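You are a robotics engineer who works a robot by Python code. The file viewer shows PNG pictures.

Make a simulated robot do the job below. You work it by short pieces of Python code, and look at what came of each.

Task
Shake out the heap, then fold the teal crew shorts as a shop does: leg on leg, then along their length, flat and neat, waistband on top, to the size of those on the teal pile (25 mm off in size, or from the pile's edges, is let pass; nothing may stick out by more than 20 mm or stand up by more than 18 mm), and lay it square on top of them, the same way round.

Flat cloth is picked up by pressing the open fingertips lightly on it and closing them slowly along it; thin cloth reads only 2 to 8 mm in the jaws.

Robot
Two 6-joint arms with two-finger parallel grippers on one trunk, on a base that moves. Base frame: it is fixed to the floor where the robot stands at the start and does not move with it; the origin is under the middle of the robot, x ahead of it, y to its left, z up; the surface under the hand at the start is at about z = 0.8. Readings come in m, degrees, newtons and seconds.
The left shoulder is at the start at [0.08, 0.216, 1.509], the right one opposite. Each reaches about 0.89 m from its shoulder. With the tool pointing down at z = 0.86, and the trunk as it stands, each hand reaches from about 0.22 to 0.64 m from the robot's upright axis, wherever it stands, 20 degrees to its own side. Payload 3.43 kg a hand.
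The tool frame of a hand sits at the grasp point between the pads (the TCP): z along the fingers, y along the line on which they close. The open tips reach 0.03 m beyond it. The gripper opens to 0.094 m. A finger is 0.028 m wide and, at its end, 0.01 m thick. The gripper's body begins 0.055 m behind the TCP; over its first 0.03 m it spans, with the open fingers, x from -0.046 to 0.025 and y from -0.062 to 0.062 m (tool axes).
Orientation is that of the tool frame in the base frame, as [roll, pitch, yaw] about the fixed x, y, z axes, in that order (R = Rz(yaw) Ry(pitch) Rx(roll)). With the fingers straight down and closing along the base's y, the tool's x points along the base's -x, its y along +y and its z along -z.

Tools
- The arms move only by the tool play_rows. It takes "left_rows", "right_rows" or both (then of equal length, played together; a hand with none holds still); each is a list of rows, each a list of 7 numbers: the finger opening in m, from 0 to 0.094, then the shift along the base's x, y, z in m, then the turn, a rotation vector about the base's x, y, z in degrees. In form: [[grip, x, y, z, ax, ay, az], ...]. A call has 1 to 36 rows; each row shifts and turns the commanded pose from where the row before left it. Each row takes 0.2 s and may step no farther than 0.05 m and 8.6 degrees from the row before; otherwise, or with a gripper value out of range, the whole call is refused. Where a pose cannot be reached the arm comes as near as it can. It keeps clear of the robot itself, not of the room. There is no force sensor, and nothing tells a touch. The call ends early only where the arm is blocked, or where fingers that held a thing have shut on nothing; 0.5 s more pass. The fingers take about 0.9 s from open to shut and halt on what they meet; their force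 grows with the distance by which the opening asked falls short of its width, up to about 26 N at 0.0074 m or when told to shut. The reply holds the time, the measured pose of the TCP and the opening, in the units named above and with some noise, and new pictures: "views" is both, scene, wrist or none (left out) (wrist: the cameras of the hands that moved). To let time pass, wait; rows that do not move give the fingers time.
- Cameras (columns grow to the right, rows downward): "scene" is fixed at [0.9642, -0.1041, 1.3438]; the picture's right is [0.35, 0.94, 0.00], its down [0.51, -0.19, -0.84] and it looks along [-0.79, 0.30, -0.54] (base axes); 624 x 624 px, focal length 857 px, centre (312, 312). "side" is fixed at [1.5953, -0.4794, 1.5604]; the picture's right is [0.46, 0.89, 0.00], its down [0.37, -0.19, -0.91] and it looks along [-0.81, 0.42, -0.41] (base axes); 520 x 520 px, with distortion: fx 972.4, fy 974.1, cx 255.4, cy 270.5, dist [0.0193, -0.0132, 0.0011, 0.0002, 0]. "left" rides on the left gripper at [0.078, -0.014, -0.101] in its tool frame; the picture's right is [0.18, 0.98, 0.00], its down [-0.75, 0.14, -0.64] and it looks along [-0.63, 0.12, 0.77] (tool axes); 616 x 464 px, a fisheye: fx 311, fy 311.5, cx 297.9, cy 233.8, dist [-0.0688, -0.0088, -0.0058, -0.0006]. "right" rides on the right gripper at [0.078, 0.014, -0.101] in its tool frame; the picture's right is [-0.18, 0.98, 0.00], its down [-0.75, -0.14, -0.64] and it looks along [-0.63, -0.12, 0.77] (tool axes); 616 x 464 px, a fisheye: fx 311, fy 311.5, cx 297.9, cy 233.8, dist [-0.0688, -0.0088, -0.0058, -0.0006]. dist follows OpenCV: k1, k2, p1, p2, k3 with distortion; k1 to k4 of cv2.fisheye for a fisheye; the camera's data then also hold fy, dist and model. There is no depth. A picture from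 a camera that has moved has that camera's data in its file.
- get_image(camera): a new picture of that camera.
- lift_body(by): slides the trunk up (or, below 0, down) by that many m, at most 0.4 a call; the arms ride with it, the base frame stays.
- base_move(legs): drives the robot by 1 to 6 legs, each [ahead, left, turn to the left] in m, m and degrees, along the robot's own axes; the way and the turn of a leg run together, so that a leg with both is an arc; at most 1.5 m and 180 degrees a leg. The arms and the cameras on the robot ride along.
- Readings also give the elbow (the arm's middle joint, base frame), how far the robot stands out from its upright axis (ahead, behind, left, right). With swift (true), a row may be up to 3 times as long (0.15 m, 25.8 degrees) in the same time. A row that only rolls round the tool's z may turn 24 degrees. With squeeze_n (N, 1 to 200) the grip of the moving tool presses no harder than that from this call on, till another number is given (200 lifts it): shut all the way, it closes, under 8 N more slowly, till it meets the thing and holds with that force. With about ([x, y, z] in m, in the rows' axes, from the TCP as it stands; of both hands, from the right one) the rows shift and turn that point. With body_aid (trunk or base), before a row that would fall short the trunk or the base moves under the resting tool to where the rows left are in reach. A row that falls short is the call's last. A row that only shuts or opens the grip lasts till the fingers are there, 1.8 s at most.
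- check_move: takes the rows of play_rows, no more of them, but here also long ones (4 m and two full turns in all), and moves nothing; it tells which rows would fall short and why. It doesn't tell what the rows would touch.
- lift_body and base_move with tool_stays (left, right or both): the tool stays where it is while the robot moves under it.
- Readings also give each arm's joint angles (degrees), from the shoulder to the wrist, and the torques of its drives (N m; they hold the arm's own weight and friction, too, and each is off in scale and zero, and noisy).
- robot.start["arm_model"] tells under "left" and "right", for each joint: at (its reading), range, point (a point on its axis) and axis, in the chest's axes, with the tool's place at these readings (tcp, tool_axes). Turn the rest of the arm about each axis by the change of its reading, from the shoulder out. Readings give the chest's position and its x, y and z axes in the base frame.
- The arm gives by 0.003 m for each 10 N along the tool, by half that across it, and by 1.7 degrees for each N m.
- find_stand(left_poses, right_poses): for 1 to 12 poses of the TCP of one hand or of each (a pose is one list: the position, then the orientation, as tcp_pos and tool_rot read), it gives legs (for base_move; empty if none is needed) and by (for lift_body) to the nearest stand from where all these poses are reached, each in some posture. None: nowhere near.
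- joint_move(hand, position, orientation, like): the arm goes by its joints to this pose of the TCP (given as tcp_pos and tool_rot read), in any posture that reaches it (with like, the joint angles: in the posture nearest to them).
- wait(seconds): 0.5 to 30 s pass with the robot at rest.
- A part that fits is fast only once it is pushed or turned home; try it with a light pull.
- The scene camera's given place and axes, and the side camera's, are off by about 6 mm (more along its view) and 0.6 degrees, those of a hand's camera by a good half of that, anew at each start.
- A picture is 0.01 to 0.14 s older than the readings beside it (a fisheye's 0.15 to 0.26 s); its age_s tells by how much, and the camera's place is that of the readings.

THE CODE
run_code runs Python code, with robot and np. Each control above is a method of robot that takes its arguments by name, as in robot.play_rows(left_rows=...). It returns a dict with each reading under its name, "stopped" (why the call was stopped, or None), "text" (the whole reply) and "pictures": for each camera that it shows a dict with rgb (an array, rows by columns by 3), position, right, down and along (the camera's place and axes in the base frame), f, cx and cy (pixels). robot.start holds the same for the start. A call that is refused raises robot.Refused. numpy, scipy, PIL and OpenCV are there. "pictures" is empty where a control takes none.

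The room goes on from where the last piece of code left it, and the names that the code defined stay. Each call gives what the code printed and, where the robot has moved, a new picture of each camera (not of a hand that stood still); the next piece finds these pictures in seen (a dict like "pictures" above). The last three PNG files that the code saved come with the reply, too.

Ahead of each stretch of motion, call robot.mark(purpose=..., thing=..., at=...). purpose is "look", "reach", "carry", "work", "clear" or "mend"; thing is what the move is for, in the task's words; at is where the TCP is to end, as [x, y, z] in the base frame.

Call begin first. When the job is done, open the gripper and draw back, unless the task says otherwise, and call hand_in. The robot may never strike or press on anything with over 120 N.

Request:
begin()

```text
The code runs in /workdir/runs/start0.
t: 0.0
left_tcp_pos: [0.45, 0.3027, 1.0123]
left_tool_rot: [180.0, 0.0, -180.0]
left_grip_width: 0.0939
left_joint angles: [13.2, 4.8, 0.0, 103.9, 0.0, -108.8, -13.2]
left_joint torques: [0.27, 7.47, -0.45, 4.56, -0.01, -0.05, 0.01]
left_elbow: [0.146, 0.231, 1.151]
right_tcp_pos: [0.524, -0.0912, 1.0689]
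right_tool_rot: [-180.0, 0.0, 179.9]
right_grip_width: 0.0939
right_joint angles: [-15.6, 19.4, 0.0, 94.5, 0.0, -113.9, 15.7]
right_joint torques: [0.68, 9.92, -0.12, 9.94, 0.1, -0.43, 0.05]
right_elbow: [0.23, -0.174, 1.179]
trunk travel left (down, up): [-0.84, 0.0]
robot x, y, heading: [-0.0001, 0.0011, 0.0]
stands out: [0.57, 0.33, 0.36, 0.3]
chest position: [0.0003, 0.0001, 1.5084]
chest axes: [[1.0, 0.0, -0.0002], [0.0, 1.0, 0.0], [0.0002, 0.0, 1.0]]
at 0 s; pictures: scene, right, left, side
```

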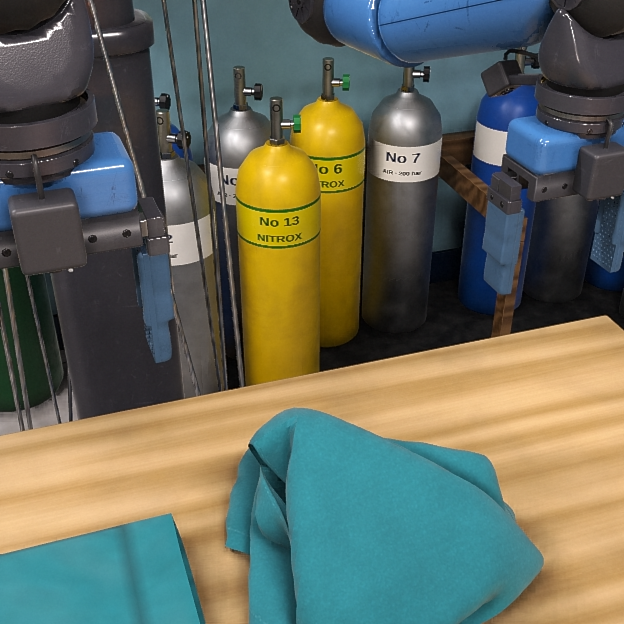

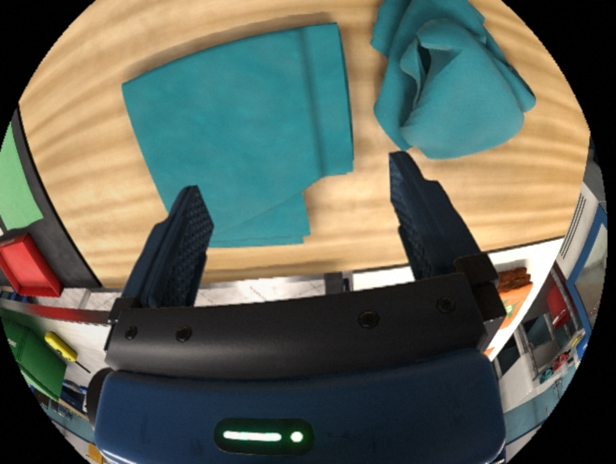

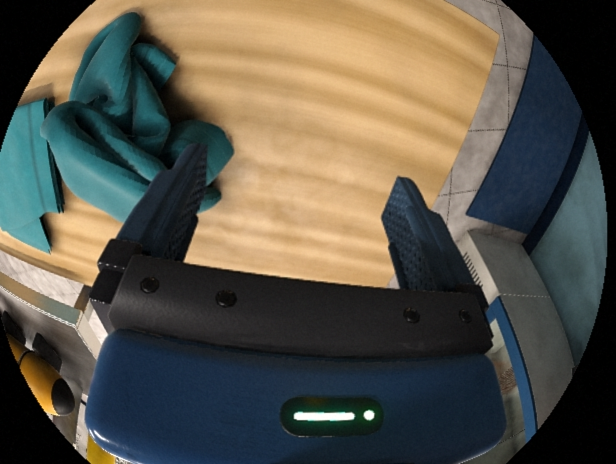

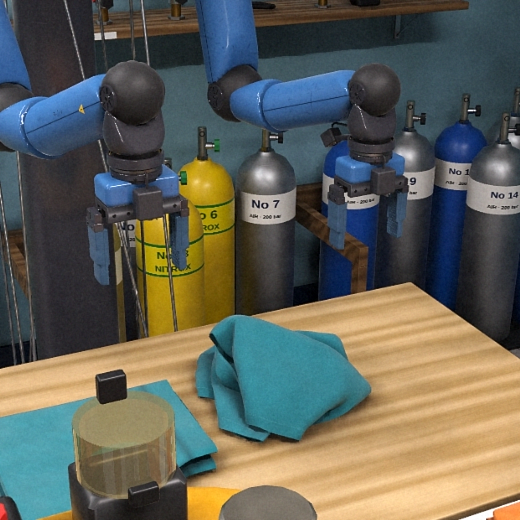

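```python
import cv2, json
from PIL import Image
S=robot.start
print(S.keys())
for k,p in S['pictures'].items():
    print(k,{a:(b if a!='rgb' else b.shape) for a,b in p.items()})
print(json.dumps(S['arm_model'],default=lambda o:o.tolist())[:3000])
print([m for m in dir(robot) if not m.startswith('_')])
```

```text
dict_keys(['stopped', 'text', 't', 'left_tcp_pos', 'left_tool_rot', 'left_grip_width', 'left_joint angles', 'left_joint torques', 'left_elbow', 'right_tcp_pos', 'right_tool_rot', 'right_grip_width', 'right_joint angles', 'right_joint torques', 'right_elbow', 'trunk travel left (down, up)', 'robot x, y, heading', 'stands out', 'chest position', 'chest axes', 'pictures', 'arm_model'])
scene {'position': array([ 0.9642, -0.1041,  1.3438]), 'right': array([0.3514, 0.9362, 0.    ]), 'down': array([ 0.5063, -0.19  , -0.8412]), 'along': array([-0.7875,  0.2956, -0.5408]), 'f': 857.2, 'cx': 312.0, 'cy': 312.0, 'age_s': 0.083, 'rgb': (624, 624, 3)}
right {'position': array([ 0.4464, -0.0786,  1.1697]), 'right': array([0.1851, 0.9827, 0.0018]), 'down': array([ 0.7533, -0.1431,  0.6419]), 'along': array([ 0.6311, -0.1175, -0.7668]), 'f': 311.0, 'cx': 297.9, 'cy': 233.8, 'fy': 311.5, 'dist': array([-0.0688, -0.0088, -0.0058, -0.0006]), 'model': 'fisheye', 'age_s': 0.232, 'rgb': (464, 616, 3)}
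left {'position': array([0.3732, 0.2882, 1.1142]), 'right': array([-0.1842,  0.9829,  0.0016]), 'down': array([0.7545, 0.1404, 0.6411]), 'along': array([ 0.6299,  0.1192, -0.7674]), 'f': 311.0, 'cx': 297.9, 'cy': 233.8, 'fy': 311.5, 'dist': array([-0.0688, -0.0088, -0.0058, -0.0006]), 'model': 'fisheye', 'age_s': 0.218, 'rgb': (464, 616, 3)}
side {'position': array([ 1.5953, -0.4794,  1.5604]), 'right': array([0.4568, 0.8896, 0.    ]), 'down': array([ 0.3665, -0.1882, -0.9112]), 'along': array([-0.8105,  0.4162, -0.412 ]), 'f': 972.4, 'cx': 255.4, 'cy': 270.5, 'fy': 974.1, 'dist': array([ 0.0193, -0.0132,  0.0011,  0.0002,  0.    ]), 'model': 'radial', 'age_s': 0.044, 'rgb': (520, 520, 3)}
{"left": {"at": [13.24, 4.82, 0.0, 103.92, 0.0, -108.77, -13.23], "range": [[-107.0, 107.0], [-66.0, 124.0], [0.0, 0.0], [2.0, 147.0], [-164.0, 164.0], [-115.0, 115.0], [-172.0, 172.0]], "point": [[0.0796, 0.2156, 0.1021], [0.0797, 0.2156, 0.0002], [0.0886, 0.2177, -0.1081], [0.1453, 0.231, -0.3578], [0.2506, 0.2558, -0.3602], [0.4496, 0.3026, -0.2907], [0.4496, 0.3026, -0.3607]], "axis": [[-0.0002, 0.0, 1.0], [0.229, -0.9734, 0.0], [0.0, 0.0, 0.0], [0.229, -0.9734, 0.0], [-0.9217, -0.2169, -0.3216], [0.2291, -0.9734, -0.0001], [0.0002, 0.0, 1.0]], "slides": [false, false, false, false, false, false, false], "tcp": [0.4496, 0.3026, -0.4957], "tool_axes": [[-1.0, -0.0001, 0.0002], [-0.0001, 1.0, 0.0], [-0.0002, 0.0, -1.0]]}, "right": {"at": [-15.65, 19.43, 0.0, 94.53, 0.01, -113.88, 15.71], "range": [[-107.0, 107.0], [-66.0, 124.0], [0.0, 0.0], [2.0, 147.0], [-164.0, 164.0], [-115.0, 115.0], [-172.0, 172.0]], "point": [[0.0796, -0.2157, 0.1021], [0.0797, -0.2157, 0.0002], [0.1145, -0.2059, -0.1023], [0.2294, -0.1738, -0.3292], [0.3333, -0.1446, -0.3218], [0.5233, -0.0914, -0.2341], [0.5234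, -0.0914, -0.3041]], "axis": [[0.0002, 0.0, -1.0], [0.2697, -0.9629, 0.0], [0.0, 0.0, 0.0], [0.2697, -0.9629, 0.0], [0.8799, 0.2465, 0.4062], [0.2698, -0.9629, -0.0002], [0.0013, 0.0006, -1.0]], "slides": [false, false, false, false, false, false, false], "tcp": [0.5236, -0.0913, -0.4391], "tool_axes": [[-1.0, 0.001, -0.0013], [0.001, 1.0, 0.0006], [0.0013, 0.0006, -1.0]]}}
['Refused', 'start']
at 0 s; pictures: none, as the robot has not moved
```

```python
from scipy.spatial.transform import Rotation as Rot
def Rm(c): return np.array([c['right'],c['down'],c['along']])
def proj(c,P):
    P=np.atleast_2d(np.asarray(P,float)); q=(P-c['position'])@Rm(c).T
    f=c['f']; fy=c.get('fy',f); m=c.get('model')
    if m=='fisheye':
        r=np.hypot(q[:,0],q[:,1]); th=np.arctan2(r,q[:,2]); k=c['dist']
        td=th*(1+k[0]*th**2+k[1]*th**4+k[2]*th**6+k[3]*th**8)
        s=td/np.maximum(r,1e-9); x=q[:,0]*s; y=q[:,1]*s
        bad=th>1.35; x[bad]=1e3
    else:
        x=q[:,0]/q[:,2]; y=q[:,1]/q[:,2]
        if m=='radial':
            k1,k2,p1,p2,k3=c['dist']; r2=x*x+y*y; d=1+k1*r2+k2*r2**2+k3*r2**3
            x,y=x*d+2*p1*x*y+p2*(r2+2*x*x), y*d+p1*(r2+2*y*y)+2*p2*x*y
    return np.stack([f*x+c['cx'],fy*y+c['cy']],1)
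def ray(c,uv):
    u,v=uv; f=c['f']; fy=c.get('fy',f); m=c.get('model')
    x=(u-c['cx'])/f; y=(v-c['cy'])/fy
    if m=='fisheye':
        td=np.hypot(x,y); th=td; k=c['dist']
        for _ in range(30):
            g=th*(1+k[0]*th**2+k[1]*th**4+k[2]*th**6+k[3]*th**8)-td
            dg=1+3*k[0]*th**2+5*k[1]*th**4+7*k[2]*th**6+9*k[3]*th**8
            th-=g/dg
        d=np.array([x/max(td,1e-9)*np.sin(th),y/max(td,1e-9)*np.sin(th),np.cos(th)])
    else:
        if m=='radial':
            K=np.array([[f,0,c['cx']],[0,fy,c['cy']],[0,0,1]])
            x,y=cv2.undistortPoints(np.array([[[u,v]]],float),K,np.array(c['dist']))[0,0]
        d=np.array([x,y,1.]); d/=np.linalg.norm(d)
    return Rm(c).T@d
def onz(c,uv,z=0.8):
    d=ray(c,uv); return c['position']+d*(z-c['position'][2])/d[2]
def tri(*obs):
    A=np.zeros((3,3)); b=np.zeros(3)
    for c,uv in obs:
        d=ray(c,uv); M=np.eye(3)-np.outer(d,d); A+=M; b+=M@c['position']
    p=np.linalg.solve(A,b)
    return p,[float(np.linalg.norm(np.cross(p-c['position'],ray(c,uv)))) for c,uv in obs]
def top(c,z=0.8,xr=(0.15,0.95),yr=(-0.55,0.7),s=800,grid=True):
    # picture: up = +x, left = +y
    H=int((xr[1]-xr[0])*s); W=int((yr[1]-yr[0])*s)
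    X=xr[1]-(np.arange(H)+.5)/s; Y=yr[1]-(np.arange(W)+.5)/s
    P=np.stack([np.repeat(X,W),np.tile(Y,H),np.full(H*W,z)],1)
    uv=proj(c,P).astype(np.float32).reshape(H,W,2)
    im=cv2.remap(np.ascontiguousarray(c['rgb']),uv[...,0],uv[...,1],cv2.INTER_CUBIC)
    if grid:
        ov=im.copy()
        for x in np.arange(np.ceil(xr[0]*10),xr[1]*10)/10:
            r=int((xr[1]-x)*s); cv2.line(ov,(0,r),(W,r),(255,255,255),1); cv2.putText(im,'%.1f'%x,(2,r-2),0,.45,(255,0,0),1);cv2.putText(ov,'%.1f'%x,(2,r-2),0,.45,(255,0,0),1)
        for y in np.arange(np.ceil(yr[0]*10),yr[1]*10)/10:
            r=int((yr[1]-y)*s); cv2.line(ov,(r,0),(r,H),(255,255,255),1); cv2.putText(im,'%.1f'%y,(r+2,12),0,.45,(255,0,0),1);cv2.putText(ov,'%.1f'%y,(r+2,12),0,.45,(255,0,0),1)
        im=cv2.addWeighted(im,.7,ov,.3,0)
    return im
def save(n,im): Image.fromarray(np.ascontiguousarray(im)).save(n+'.png')
def crop(c,x0,y0,x1,y1,k=3,g=1.0):
    im=c['rgb'][y0:y1,x0:x1]
    im=cv2.resize(im,None,fx=k,fy=k,interpolation=cv2.INTER_CUBIC)
    if g!=1: im=(255*(im/255.)**g).astype(np.uint8)
    return im
P0=S['pictures']
save('a',top(P0['right']));save('b',top(P0['left']));save('c',top(P0['side']))
```

```text
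at 0 s; pictures: a.png, b.png, c.png
```

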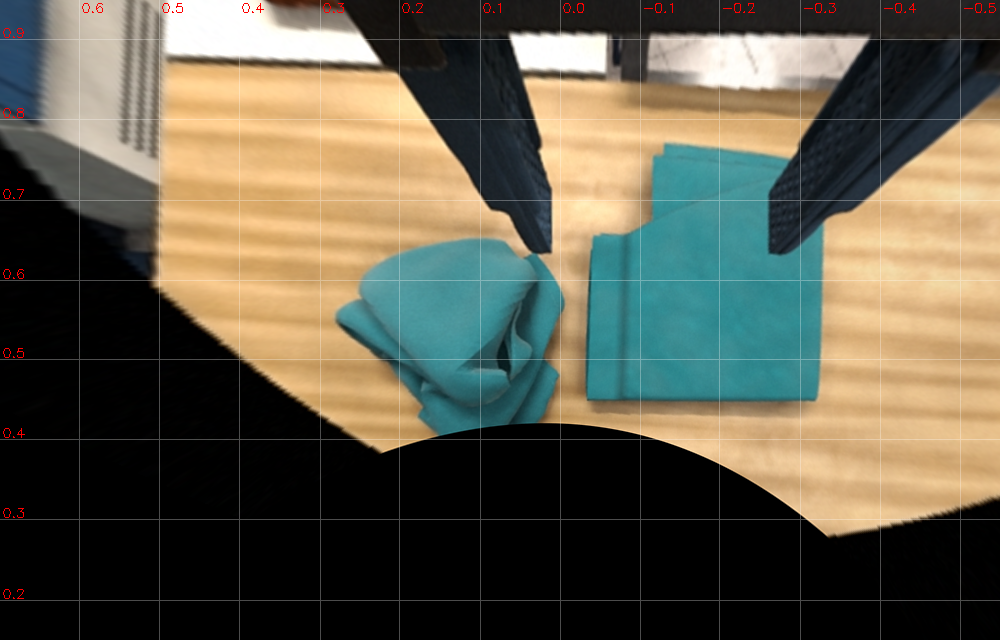

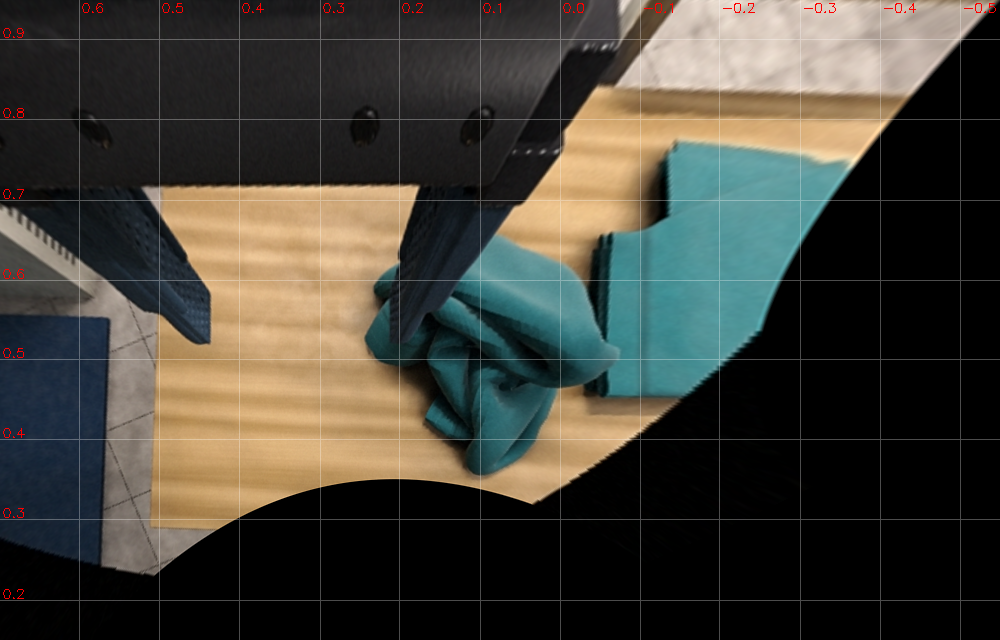

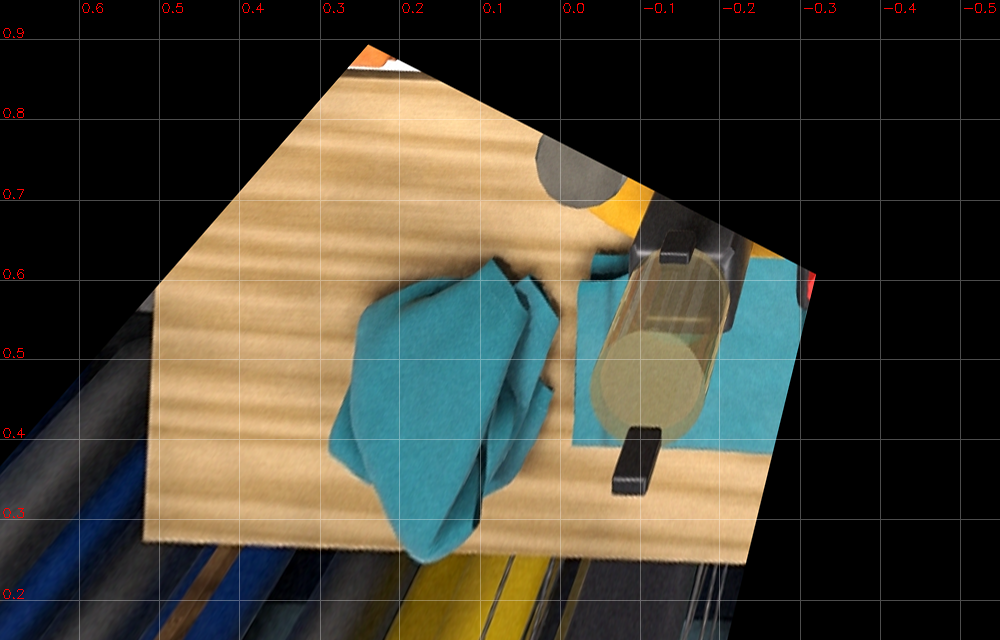

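```python
print('table corner',tri((P0['left'],(499,36)),(P0['scene'],(606,316)),(P0['side'],(411,283))))
print('pile corner',tri((P0['right'],(337,24)),(P0['scene'],(171,514)),(P0['side'],(167,380))))
save('a',crop(P0['right'],100,0,560,280,3,0.8));save('b',crop(P0['left'],0,0,260,280,4,0.7));save('c',crop(P0['side'],0,290,400,520,3,0.8))
```

```text
table corner (array([0.29620826, 0.50941666, 0.80406906]), [0.001918547899298655, 0.006197473987776062, 0.004654794648208978])
pile corner (array([ 0.45355231, -0.03667811,  0.8312392 ]), [0.001843349865922734, 0.005090180485641175, 0.004183538490661975])
at 0 s; pictures: a.png, b.png, c.png
```

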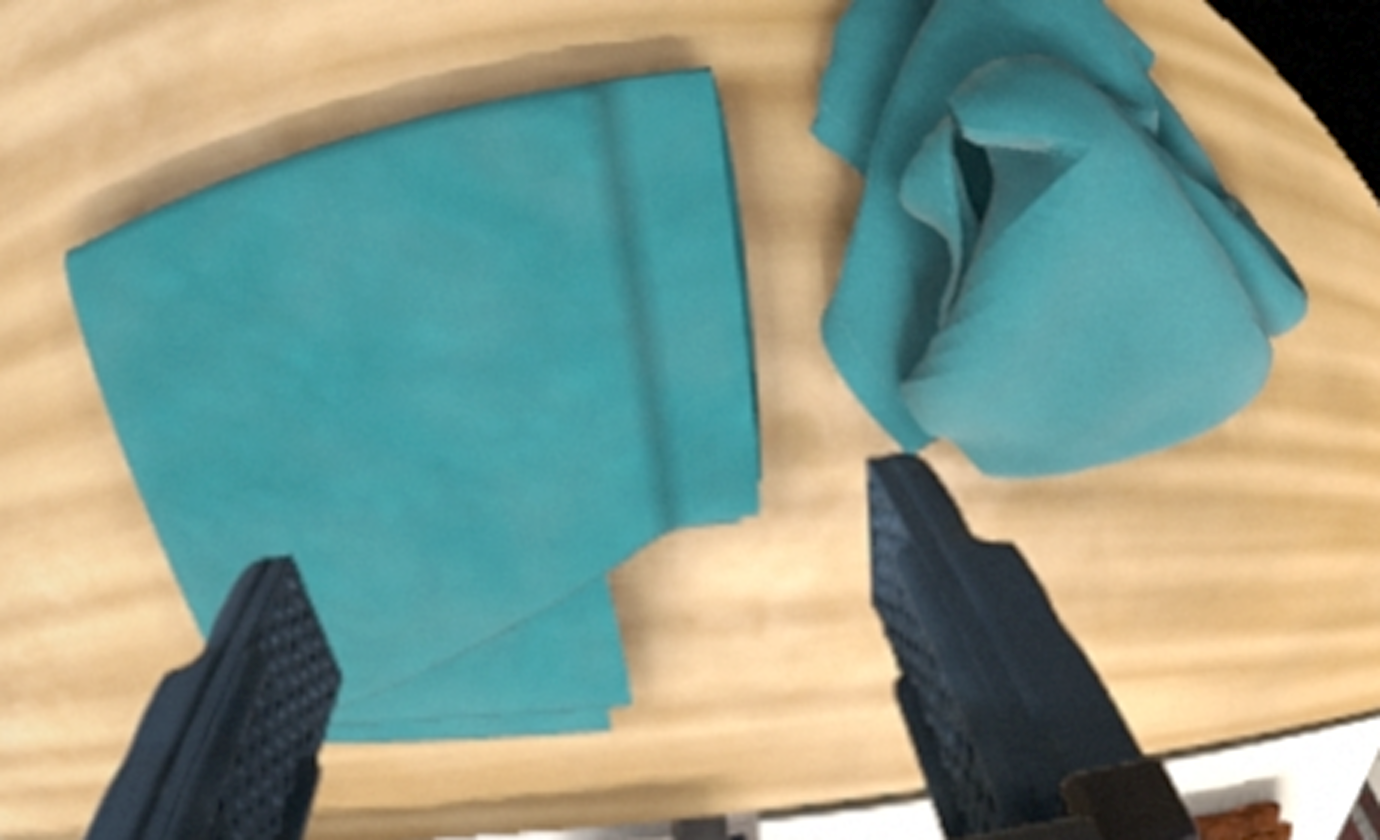

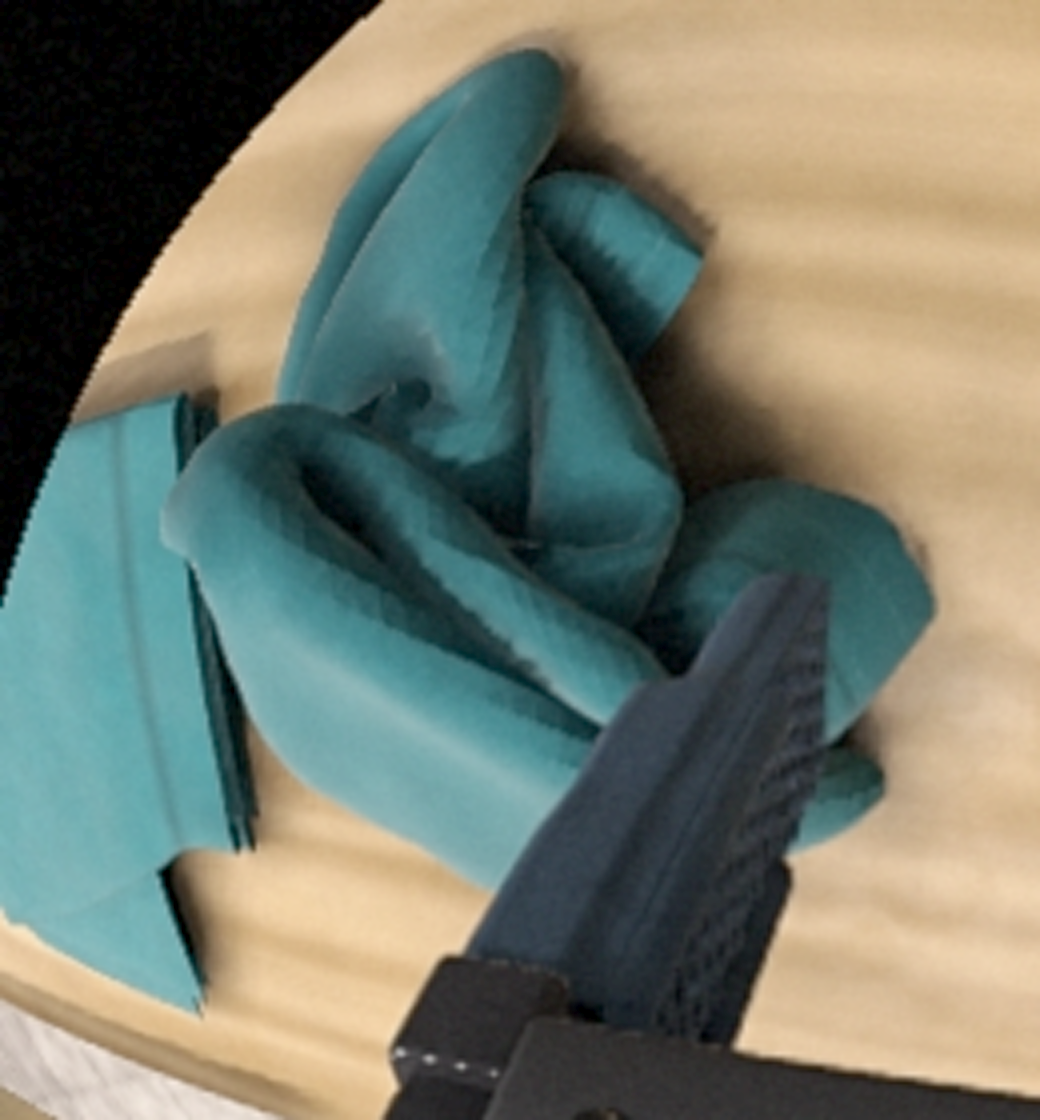

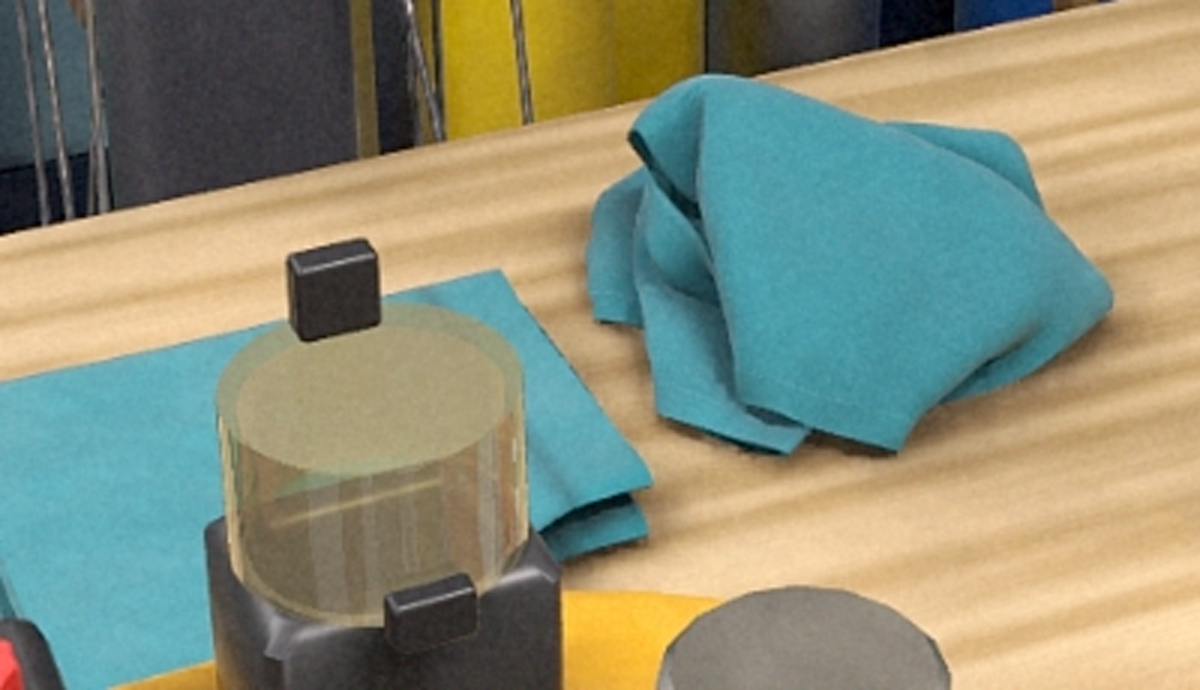

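```python
save('a',top(P0['right'],0.829,(0.35,0.85),(-0.4,0.1),2000))
save('b',top(P0['right'],0.8,(0.2,1.2),(-0.9,0.7),700))
save('c',crop(P0['scene'],0,380,624,624,2,0.8))
for uv in [(337,23),(122,84),(353,171),(310,234),(303,243),(304,191)]:
    print(uv,onz(P0['right'],uv,0.829).round(3))
print(tri((P0['right'],(353,171)),(P0['left'],(58,212)),(P0['side'],(218,452))))
print(tri((P0['right'],(337,23)),(P0['left'],(46,98))))
print(tri((P0['right'],(310,234)),(P0['left'],(50,250))))
```

```text
(337, 23) [ 0.451 -0.037  0.829]
(122, 84) [ 0.45  -0.3    0.829]
(353, 171) [ 0.639 -0.044  0.829]
(310, 234) [ 0.73  -0.114  0.829]
(303, 243) [ 0.745 -0.127  0.829]
(304, 191) [ 0.658 -0.11   0.829]
(array([ 0.63830327, -0.04199076,  0.82539306]), [0.0028497788980594184, 0.003283925158983429, 0.00203869356519973])
(array([ 0.45059411, -0.03528762,  0.81493229]), [0.00025728618334269613, 0.00025518483638704305])
(array([ 0.74128189, -0.1152467 ,  0.81630419]), [0.0002324526209979365, 0.0002324896885049896])
at 0 s; pictures: a.png, b.png, c.png
```

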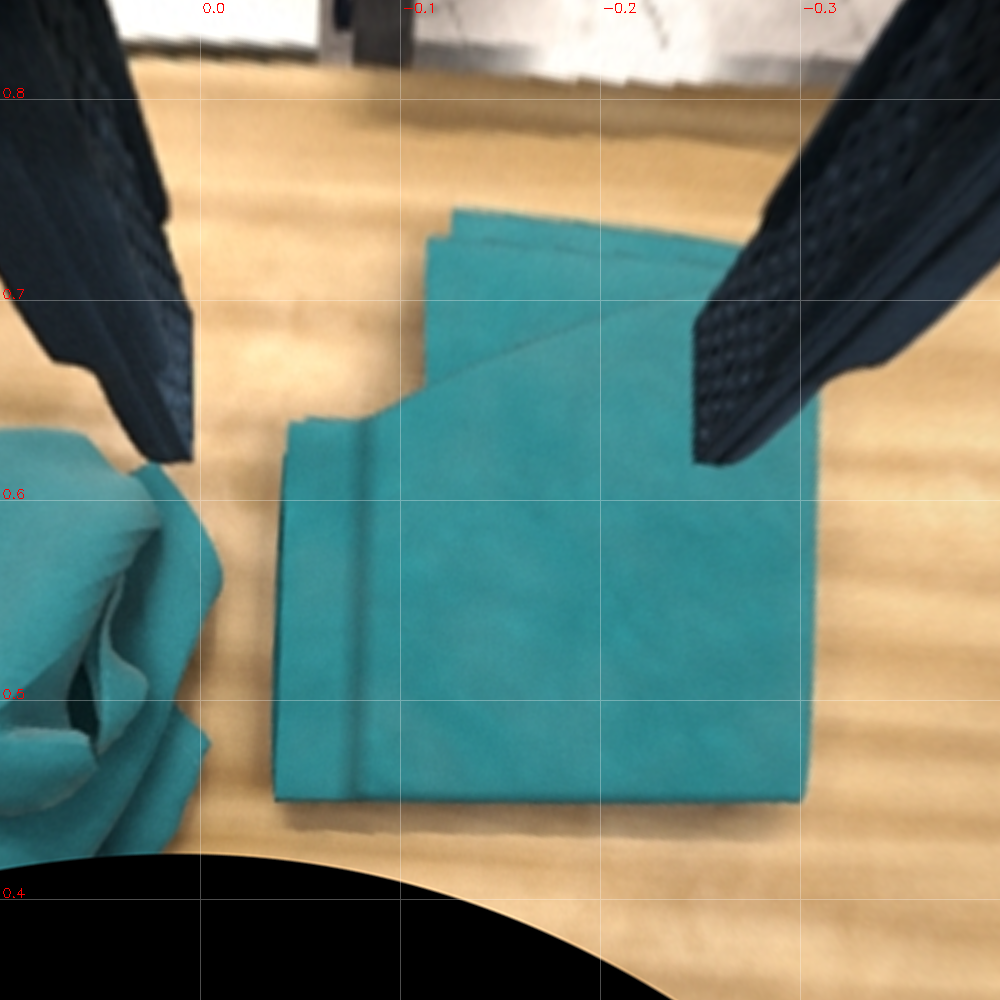

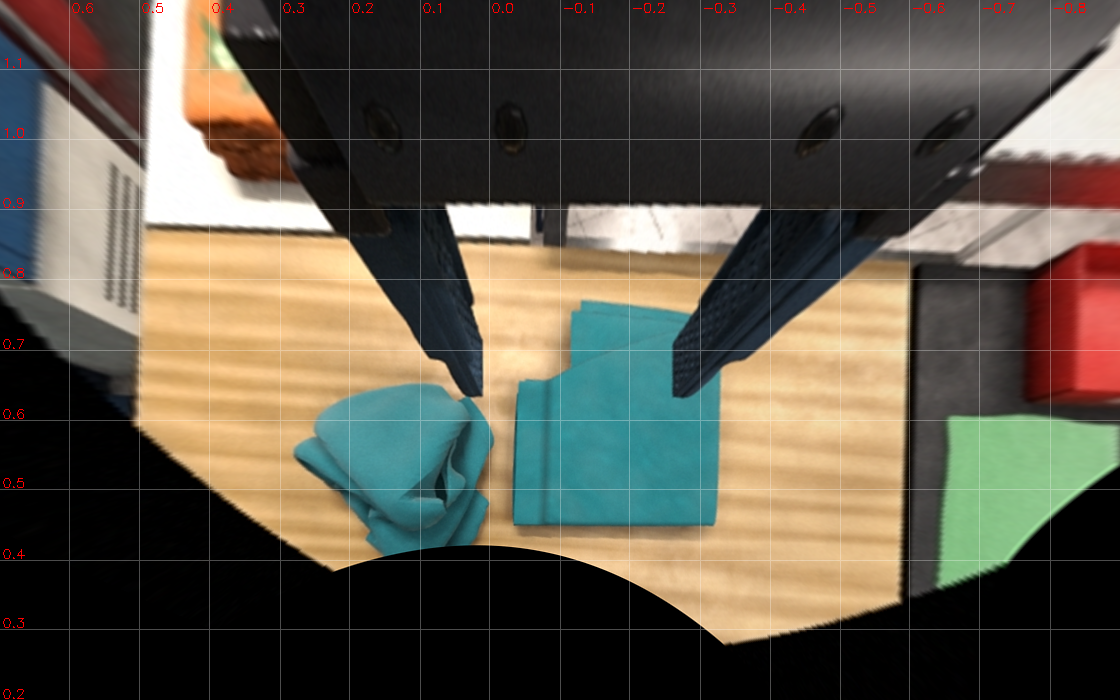

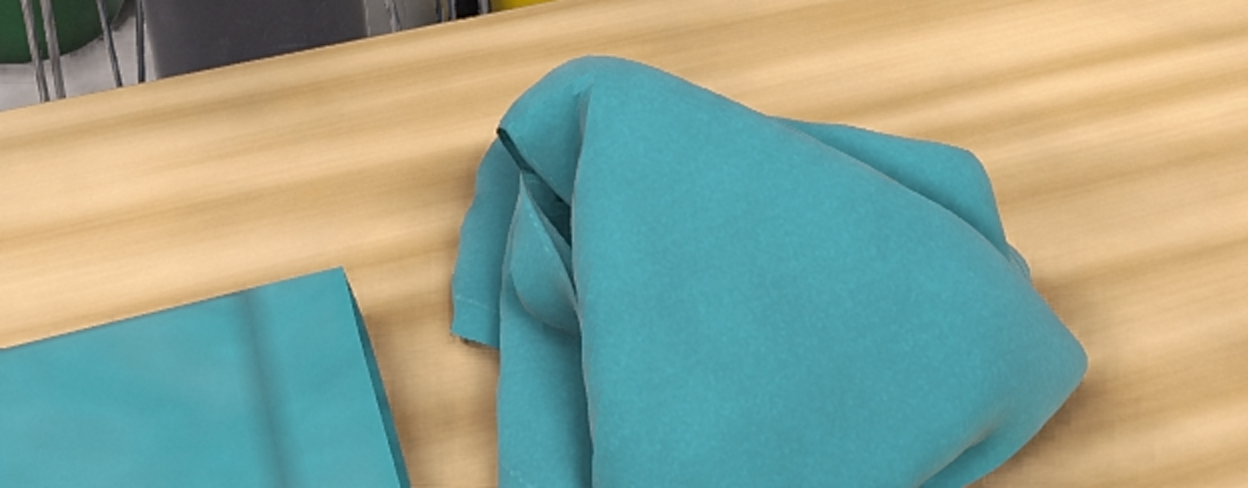

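```python
def avg(cam,n=6):
    cs=[robot.get_image(camera=cam)['pictures'][cam] for _ in range(n)]
    c=dict(cs[-1]); c['f32']=np.mean([x['rgb'].astype(np.float32) for x in cs],0); c['rgb']=np.clip(c['f32']+.5,0,255).astype(np.uint8)
    for k in ('position','right','down','along'): c[k]=np.mean([x[k] for x in cs],0)
    return c
def enh(c,x0,y0,x1,y1,k=4,amt=2.0,sig=2.0,g=0.8):
    im=c.get('f32',c['rgb'].astype(np.float32))[y0:y1,x0:x1]
    im=255*(im/255.)**g
    im=cv2.resize(im,None,fx=k,fy=k,interpolation=cv2.INTER_CUBIC)
    bl=cv2.GaussianBlur(im,(0,0),sig*k)
    return np.clip(im+amt*(im-bl),0,255).astype(np.uint8)
r=robot.get_image(camera='scene'); print(r.keys(), r.get('t'))
A={k:avg(k,8) for k in ('scene','side','left','right')}
save('a',enh(A['left'],30,0,250,240,5));save('b',enh(A['right'],360,0,550,170,6));save('c',enh(A['side'],185,305,380,450,6))
```

```text
dict_keys(['stopped', 'text', 'taken', 'pictures']) None
at 0 s; pictures: a.png, b.png, c.png
```

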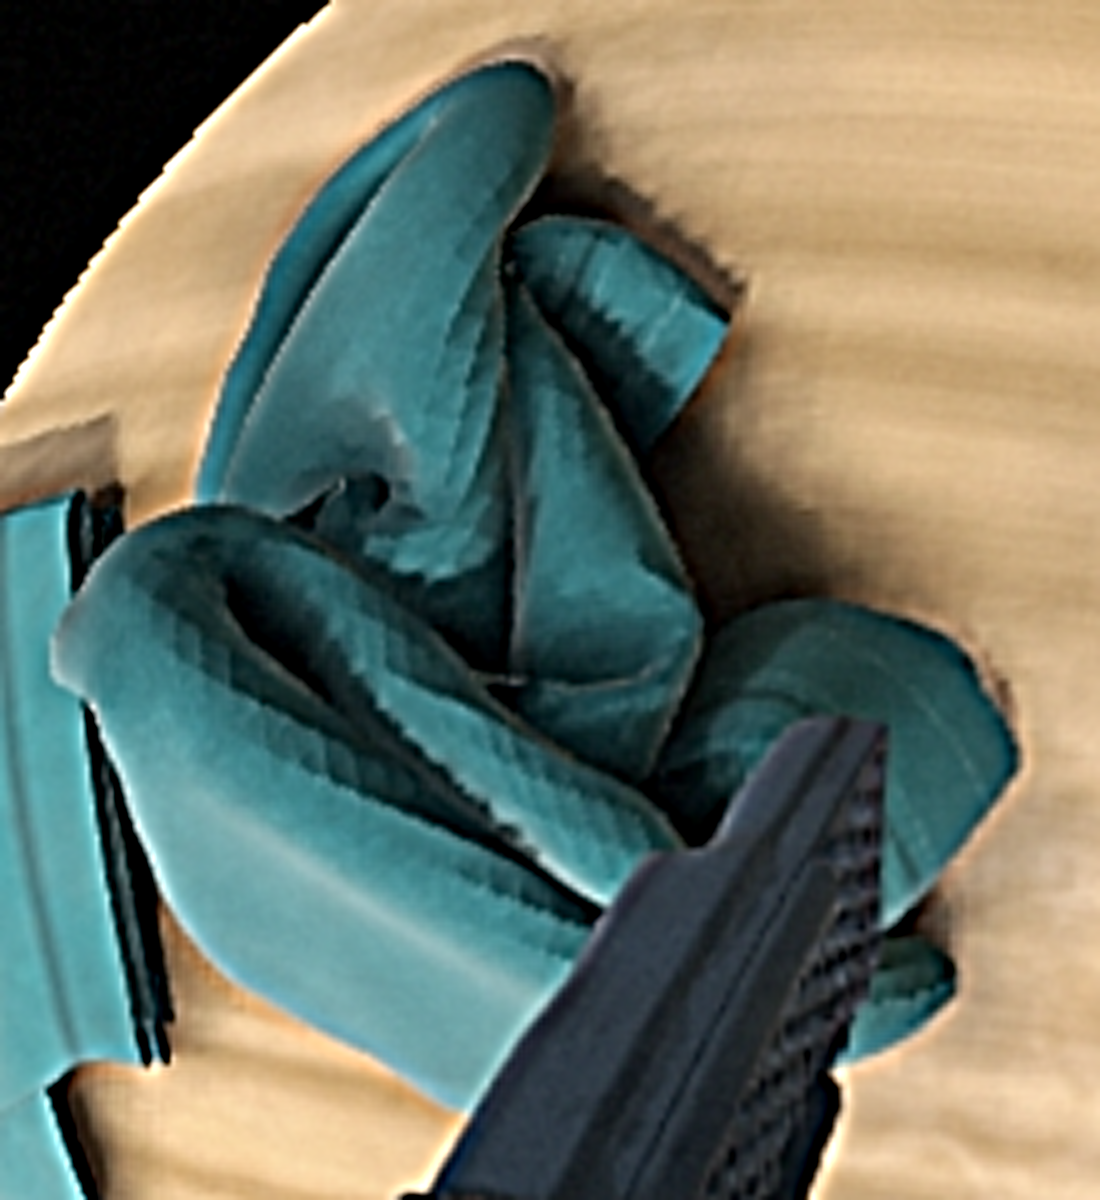

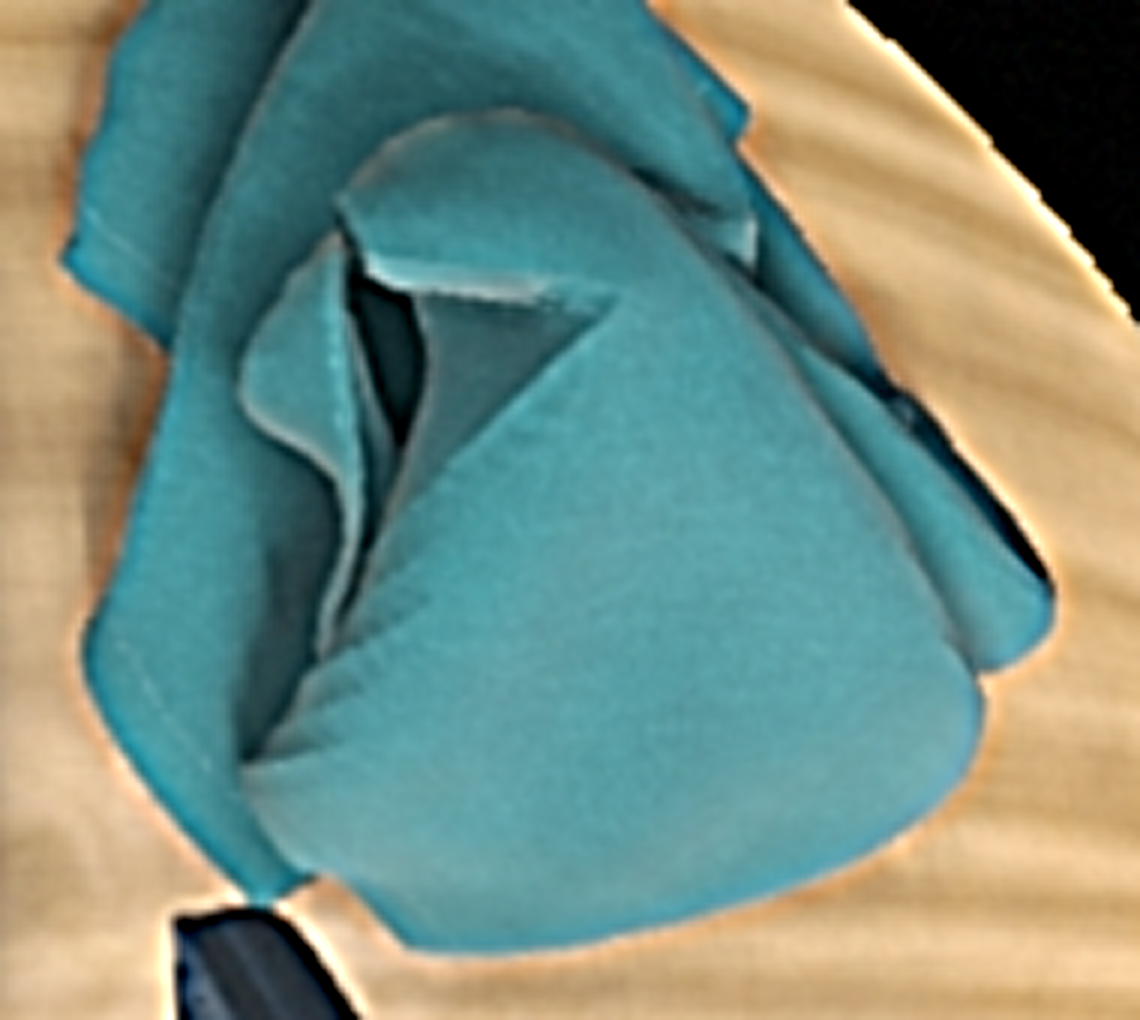

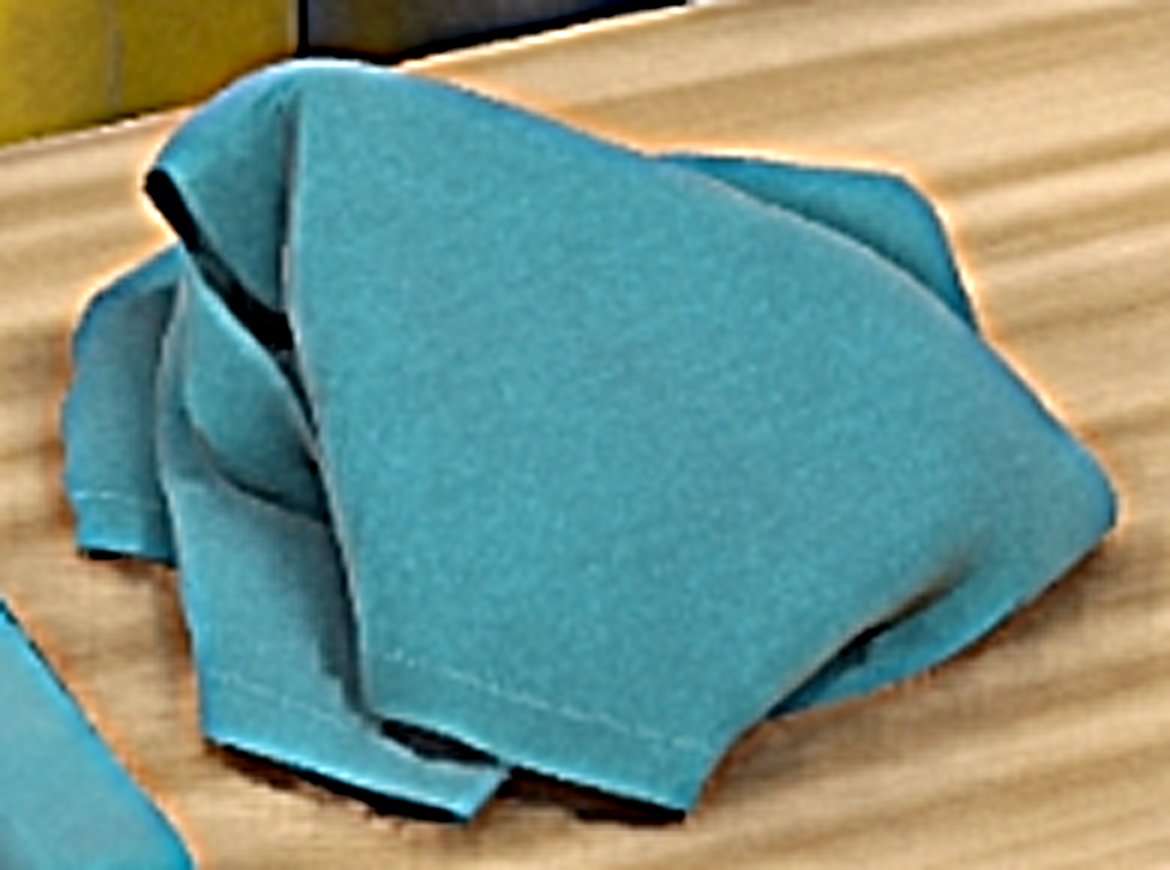

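```python
print('p1',tri((A['left'],(176,64)),(A['right'],(484.5,18))), onz(A['left'],(176,64),0.81))
print('p2',tri((A['left'],(234,151)),(A['right'],(535,102)),(A['scene'],(543,562)),(A['side'],(371,391))))
print('p2 LR',tri((A['left'],(234,151)),(A['right'],(535,102))))
print('p3',tri((A['left'],(221,195)),(A['right'],(523,120)),(A['side'],(371,391))))
print('top',tri((A['scene'],(249,445)),(A['side'],(210,335)),(A['right'],(417,34))))
print('hem a',tri((A['scene'],(226,546)),(A['side'],(198,396)),(A['right'],(370,44))))
print('hem b',tri((A['side'],(219,428)),(A['right'],(374,110))), tri((A['side'],(263,441)),(A['right'],(404,150))))
# kinematics
AM=S['arm_model']
def fk(h,q,chest=(0,0,1.5084),allp=False):
    m=AM[h]; T=np.eye(4); pts=[]
    for i in range(7):
        a=np.array(m['axis'][i],float); p=np.array(m['point'][i],float)
        pts.append(T[:3,:3]@p+T[:3,3]+chest)
        if np.linalg.norm(a)<.5: continue
        R=Rot.from_rotvec(a/np.linalg.norm(a)*np.radians(q[i]-m['at'][i])).as_matrix()
        Ti=np.eye(4); Ti[:3,:3]=R; Ti[:3,3]=p-R@p; T=T@Ti
    p=T[:3,:3]@np.array(m['tcp'])+T[:3,3]+chest; R=T[:3,:3]@np.array(m['tool_axes']).T
    return (p,R,pts) if allp else (p,R)
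from scipy.optimize import least_squares
def ik(h,p,R,q0=None,chest=(0,0,1.5084)):
    m=AM[h]; idx=[0,1,3,4,5,6]; q=np.array(m['at'] if q0 is None else q0,float)
    lo=np.array([m['range'][i][0] for i in idx]); hi=np.array([m['range'][i][1] for i in idx])
    def f(x):
        q[idx]=x; pp,RR=fk(h,q,np.array(chest)); return np.r_[(pp-p)*1000,Rot.from_matrix(RR@R.T).as_rotvec()*200]
    s=least_squares(f,np.clip(q[idx],lo+.01,hi-.01),bounds=(lo,hi),max_nfev=60); q[idx]=s.x
    return q.copy(),float(np.linalg.norm(s.fun))
def Rz(a): return Rot.from_euler('z',a,degrees=True).as_matrix()
def Ry(a): return Rot.from_euler('y',a,degrees=True).as_matrix()
def Rx(a): return Rot.from_euler('x',a,degrees=True).as_matrix()
DOWN=np.diag([-1.,1,-1])
for tilt in (0,30,60,90):
    print('tilt',tilt)
    for z in (1.0,1.1,1.2,1.3,1.4,1.5,1.6):
        print(z,[x for x in np.arange(0.3,0.95,0.05).round(2) if ik('left',np.array([x,0.216,z]),Ry(-tilt)@DOWN)[1]<2])
```

```text
p1 (array([0.42817908, 0.17215502, 0.80711819]), [0.0020637803777764823, 0.0020637843411951164]) [0.42563458 0.17291565 0.81      ]
p2 (array([0.55194819, 0.25561395, 0.78738006]), [0.022820657326323313, 0.02590774232516474, 0.02190669060609303, 0.0032085272369828883])
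p2 LR (array([0.53279568, 0.24907544, 0.82200863]), [0.016197528378371174, 0.0161980255073556])
p3 (array([0.58153629, 0.23430969, 0.8130456 ]), [0.002498906727242977, 0.003985130042512398, 0.002639314549849742])
top (array([0.46471642, 0.02852044, 0.89408313]), [0.004934586355755789, 0.004389155209215633, 0.0015633443442770736])
hem a (array([ 4.82875132e-01, -3.46425451e-04,  8.10024599e-01]), [0.005321693223229313, 0.004407127352846487, 0.0017557470316401926])
hem b (array([ 0.56664207, -0.00724188,  0.8118907 ]), [0.0002328595608743762, 0.0002751718462830474]) (array([0.62552895, 0.02935487, 0.81446633]), [0.0006650810763763595, 0.0006796169120151501])
tilt 0
1.0 [np.float64(0.3), np.float64(0.35), np.float64(0.4), np.float64(0.45), np.float64(0.5), np.float64(0.55), np.float64(0.6), np.float64(0.65)]
1.1 [np.float64(0.6), np.float64(0.65), np.float64(0.7)]
1.2 [np.float64(0.7), np.float64(0.75)]
1.3 [np.float64(0.75)]
1.4 [np.float64(0.75)]
1.5 []
1.6 []
tilt 30
1.0 [np.float64(0.3), np.float64(0.35), np.float64(0.4), np.float64(0.45), np.float64(0.5), np.float64(0.55), np.float64(0.6), np.float64(0.65), np.float64(0.7), np.float64(0.75)]
1.1 [np.float64(0.35), np.float64(0.4), np.float64(0.45), np.float64(0.5), np.float64(0.55), np.float64(0.6), np.float64(0.65), np.float64(0.7), np.float64(0.75), np.float64(0.8)]
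1.2 [np.float64(0.45), np.float64(0.5), np.float64(0.55), np.float64(0.6), np.float64(0.65), np.float64(0.7), np.float64(0.75), np.float64(0.8), np.float64(0.85)]
1.3 [np.float64(0.65), np.float64(0.7), np.float64(0.75), np.float64(0.8), np.float64(0.85)]
1.4 [np.float64(0.75), np.float64(0.8), np.float64(0.85)]
1.5 [np.float64(0.75), np.float64(0.8)]
1.6 [np.float64(0.8)]
tilt 60
1.0 [np.float64(0.3), np.float64(0.35), np.float64(0.4), np.float64(0.45), np.float64(0.5), np.float64(0.55), np.float64(0.6), np.float64(0.65), np.float64(0.7), np.float64(0.75), np.float64(0.8)]
1.1 [np.float64(0.3), np.float64(0.35), np.float64(0.4), np.float64(0.45), np.float64(0.5), np.float64(0.55), np.float64(0.6), np.float64(0.65), np.float64(0.7), np.float64(0.75), np.float64(0.8), np.float64(0.85)]
1.2 [np.float64(0.45), np.float64(0.5), np.float64(0.55), np.float64(0.6), np.float64(0.65), np.float64(0.7), np.float64(0.75), np.float64(0.8), np.float64(0.85), np.float64(0.9)]
1.3 [np.float64(0.55), np.float64(0.6), np.float64(0.65), np.float64(0.7), np.float64(0.75), np.float64(0.8), np.float64(0.85), np.float64(0.9)]
1.4 [np.float64(0.55), np.float64(0.6), np.float64(0.65), np.float64(0.7), np.float64(0.75), np.float64(0.8), np.float64(0.85), np.float64(0.9)]
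1.5 [np.float64(0.65), np.float64(0.7), np.float64(0.75), np.float64(0.8), np.float64(0.85), np.float64(0.9)]
1.6 [np.float64(0.7), np.float64(0.75), np.float64(0.8), np.float64(0.85), np.float64(0.9)]
tilt 90
1.0 [np.float64(0.3), np.float64(0.35), np.float64(0.4), np.float64(0.45), np.float64(0.5), np.float64(0.55), np.float64(0.6), np.float64(0.65), np.float64(0.7)]
1.1 [np.float64(0.3), np.float64(0.35), np.float64(0.4), np.float64(0.45), np.float64(0.5), np.float64(0.55), np.float64(0.6), np.float64(0.65), np.float64(0.7), np.float64(0.75), np.float64(0.8)]
1.2 [np.float64(0.3), np.float64(0.35), np.float64(0.4), np.float64(0.45), np.float64(0.5), np.float64(0.55), np.float64(0.6), np.float64(0.65), np.float64(0.7), np.float64(0.75), np.float64(0.8), np.float64(0.85)]
1.3 [np.float64(0.45), np.float64(0.5), np.float64(0.55), np.float64(0.6), np.float64(0.65), np.float64(0.7), np.float64(0.75), np.float64(0.8), np.float64(0.85), np.float64(0.9)]
1.4 [np.float64(0.55), np.float64(0.6), np.float64(0.65), np.float64(0.7), np.float64(0.75), np.float64(0.8), np.float64(0.85), np.float64(0.9)]
1.5 [np.float64(0.6), np.float64(0.65), np.float64(0.7), np.float64(0.75), np.float64(0.8), np.float64(0.85), np.float64(0.9)]
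1.6 [np.float64(0.55), np.float64(0.6), np.float64(0.65), np.float64(0.7), np.float64(0.75), np.float64(0.8), np.float64(0.85), np.float64(0.9)]
at 0 s; pictures: none, as the robot has not moved
```

```python
from scipy.interpolate import PchipInterpolator
from scipy.spatial.transform import RotationSpline, Slerp
ST=dict(S)
def upd(r):
    global ST
    ST={**ST,**{k:v for k,v in r.items() if k!='pictures'}}
    return r
def meas(h):
    return np.array(ST[h+'_tcp_pos'],float), Rot.from_euler('xyz',ST[h+'_tool_rot'],degrees=True).as_matrix()
CMD={h:[*meas(h),0.094] for h in ('left','right')}
def ori(yaw=0,tilt=0,roll=0):
    # tilt>0: fingers lean to point forward (along the yawed x); roll>0: fingers lean toward the yawed +y
    return Rz(yaw)@Rx(roll)@Ry(-tilt)@DOWN
def track(h,wps):
    # wps: list of (n_rows, pos, R, grip); smooth path through them
    p0,R0,g0=CMD[h]; ts=[0];Ps=[p0];Rs=[R0];Gs=[g0]
    for n,p,R,g in wps:
        ts.append(ts[-1]+n);Ps.append(np.array(Ps[-1] if p is None else p,float));Rs.append(Rs[-1] if R is None else R);Gs.append(Gs[-1] if g is None else g)
    t=np.arange(1,ts[-1]+1)
    P=PchipInterpolator(ts,np.array(Ps))(t) if len(ts)>2 else np.array([p0+(Ps[1]-p0)*k/ts[1] for k in t])
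    R=Slerp(ts,Rot.from_matrix(np.array(Rs)))(t).as_matrix(); G=np.interp(t,ts,Gs)
    return [(P[i],R[i],float(G[i])) for i in range(len(t))]
def torows(h,tr):
    p,R,_=CMD[h]; rows=[]
    for pp,RR,g in tr:
        rows.append([float(np.clip(g,0,0.094)),*map(float,pp-p),*map(float,Rot.from_matrix(RR@R.T).as_rotvec(degrees=True))]); p,R=pp,RR
    return rows
def chest(): return np.array(ST['chest position'],float)
def status():
    for h in ('left','right'):
        p,R=meas(h); print(h,'pos',p.round(4),'rot',ST[h+'_tool_rot'],'grip',ST[h+'_grip_width'],'err mm',((p-CMD[h][0])*1000).round(1),'q',ST[h+'_joint angles'])
    print('t',ST['t'],'chest',ST['chest position'],'base',ST['robot x, y, heading'])
def go(left=None,right=None,check=False,raw=False,**kw):
    trs={}
    if left is not None: trs['left']=left if raw else track('left',left)
    if right is not None: trs['right']=right if raw else track('right',right)
    n=max(len(t) for t in trs.values())
    for h in trs: trs[h]=list(trs[h])+[trs[h][-1]]*(n-len(trs[h]))
    rows={h:torows(h,trs[h]) for h in trs}
    lim=3 if kw.get('swift') else 1
    for h in rows:
        a=np.array(rows[h]); ms=np.linalg.norm(a[:,1:4],axis=1).max(); mr=np.linalg.norm(a[:,4:],axis=1).max()
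        if check or ms>0.05*lim or mr>8.6*lim: print(h,'rows',n,'max step %.3f turn %.1f'%(ms,mr))
        if not check: assert ms<=0.05*lim and mr<=8.6*lim
    if check:
        print(robot.check_move(**{h+'_rows':rows[h][:36] for h in rows})['text']); return
    for i in range(0,n,36):
        r=upd(robot.play_rows(**{h+'_rows':rows[h][i:i+36] for h in rows},**kw))
        for h in trs: CMD[h]=list(trs[h][min(i+36,n)-1])
        if r['stopped']:
            print('STOPPED',r['stopped']); print(r['text'][:600])
            for h in trs: CMD[h][0],CMD[h][1]=meas(h)
            break
    status(); return r
robot.mark(purpose='reach',thing='teal crew shorts',at=[0.465,0.225,0.925])
r=go(left=[(4,[0.465,0.225,0.925],ori(0),0.094)])
print(r['text'])
L=avg('left',6)
save('a',enh(L,90,0,400,260,4,1.5))
```

```text
left pos [0.465  0.2246 0.9249] rot [179.9, -0.1, -180.0] grip 0.0939 err mm [ 0.  -0.4 -0.1] q [1.3, 4.6, 0.0, 88.4, -0.1, -93.1, -1.3]
right pos [ 0.5245 -0.0914  1.0685] rot [-180.0, 0.0, 179.9] grip 0.0939 err mm [ 0.5 -0.2 -0.4] q [-15.6, 19.5, 0.0, 94.4, 0.0, -113.8, 15.7]
t 1.3 chest [0.0007, -0.0003, 1.5084] base [-0.0001, 0.0011, 0.0]
t: 1.3
left_tcp_pos: [0.465, 0.2246, 0.9249]
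left_tool_rot: [179.9, -0.1, -180.0]
left_grip_width: 0.0939
left_joint angles: [1.3, 4.6, 0.0, 88.4, -0.1, -93.1, -1.3]
left_joint torques: [-0.61, 8.16, -0.25, 4.94, 0.09, -0.09, 0.03]
left_elbow: [0.146, 0.217, 1.15]
right_tcp_pos: [0.5245, -0.0914, 1.0685]
right_tool_rot: [-180.0, 0.0, 179.9]
right_grip_width: 0.0939
right_joint angles: [-15.6, 19.5, 0.0, 94.4, 0.0, -113.8, 15.7]
right_joint torques: [0.53, 9.47, -0.04, 9.48, 0.14, -0.38, 0.05]
right_elbow: [0.23, -0.174, 1.179]
left joints allow a turn about the tool's z of: [170.0, -170.0]
trunk travel left (down, up): [-0.84, 0.0]
robot x, y, heading: [-0.0001, 0.0011, 0.0]
stands out: [0.57, 0.33, 0.3, 0.3]
chest position: [0.0007, -0.0003, 1.5084]
chest axes: [[1.0, 0.0, -0.0005], [0.0, 1.0, 0.0002], [0.0005, -0.0002, 1.0]]
at 1 s; pictures: scene, left, side, a.png
```

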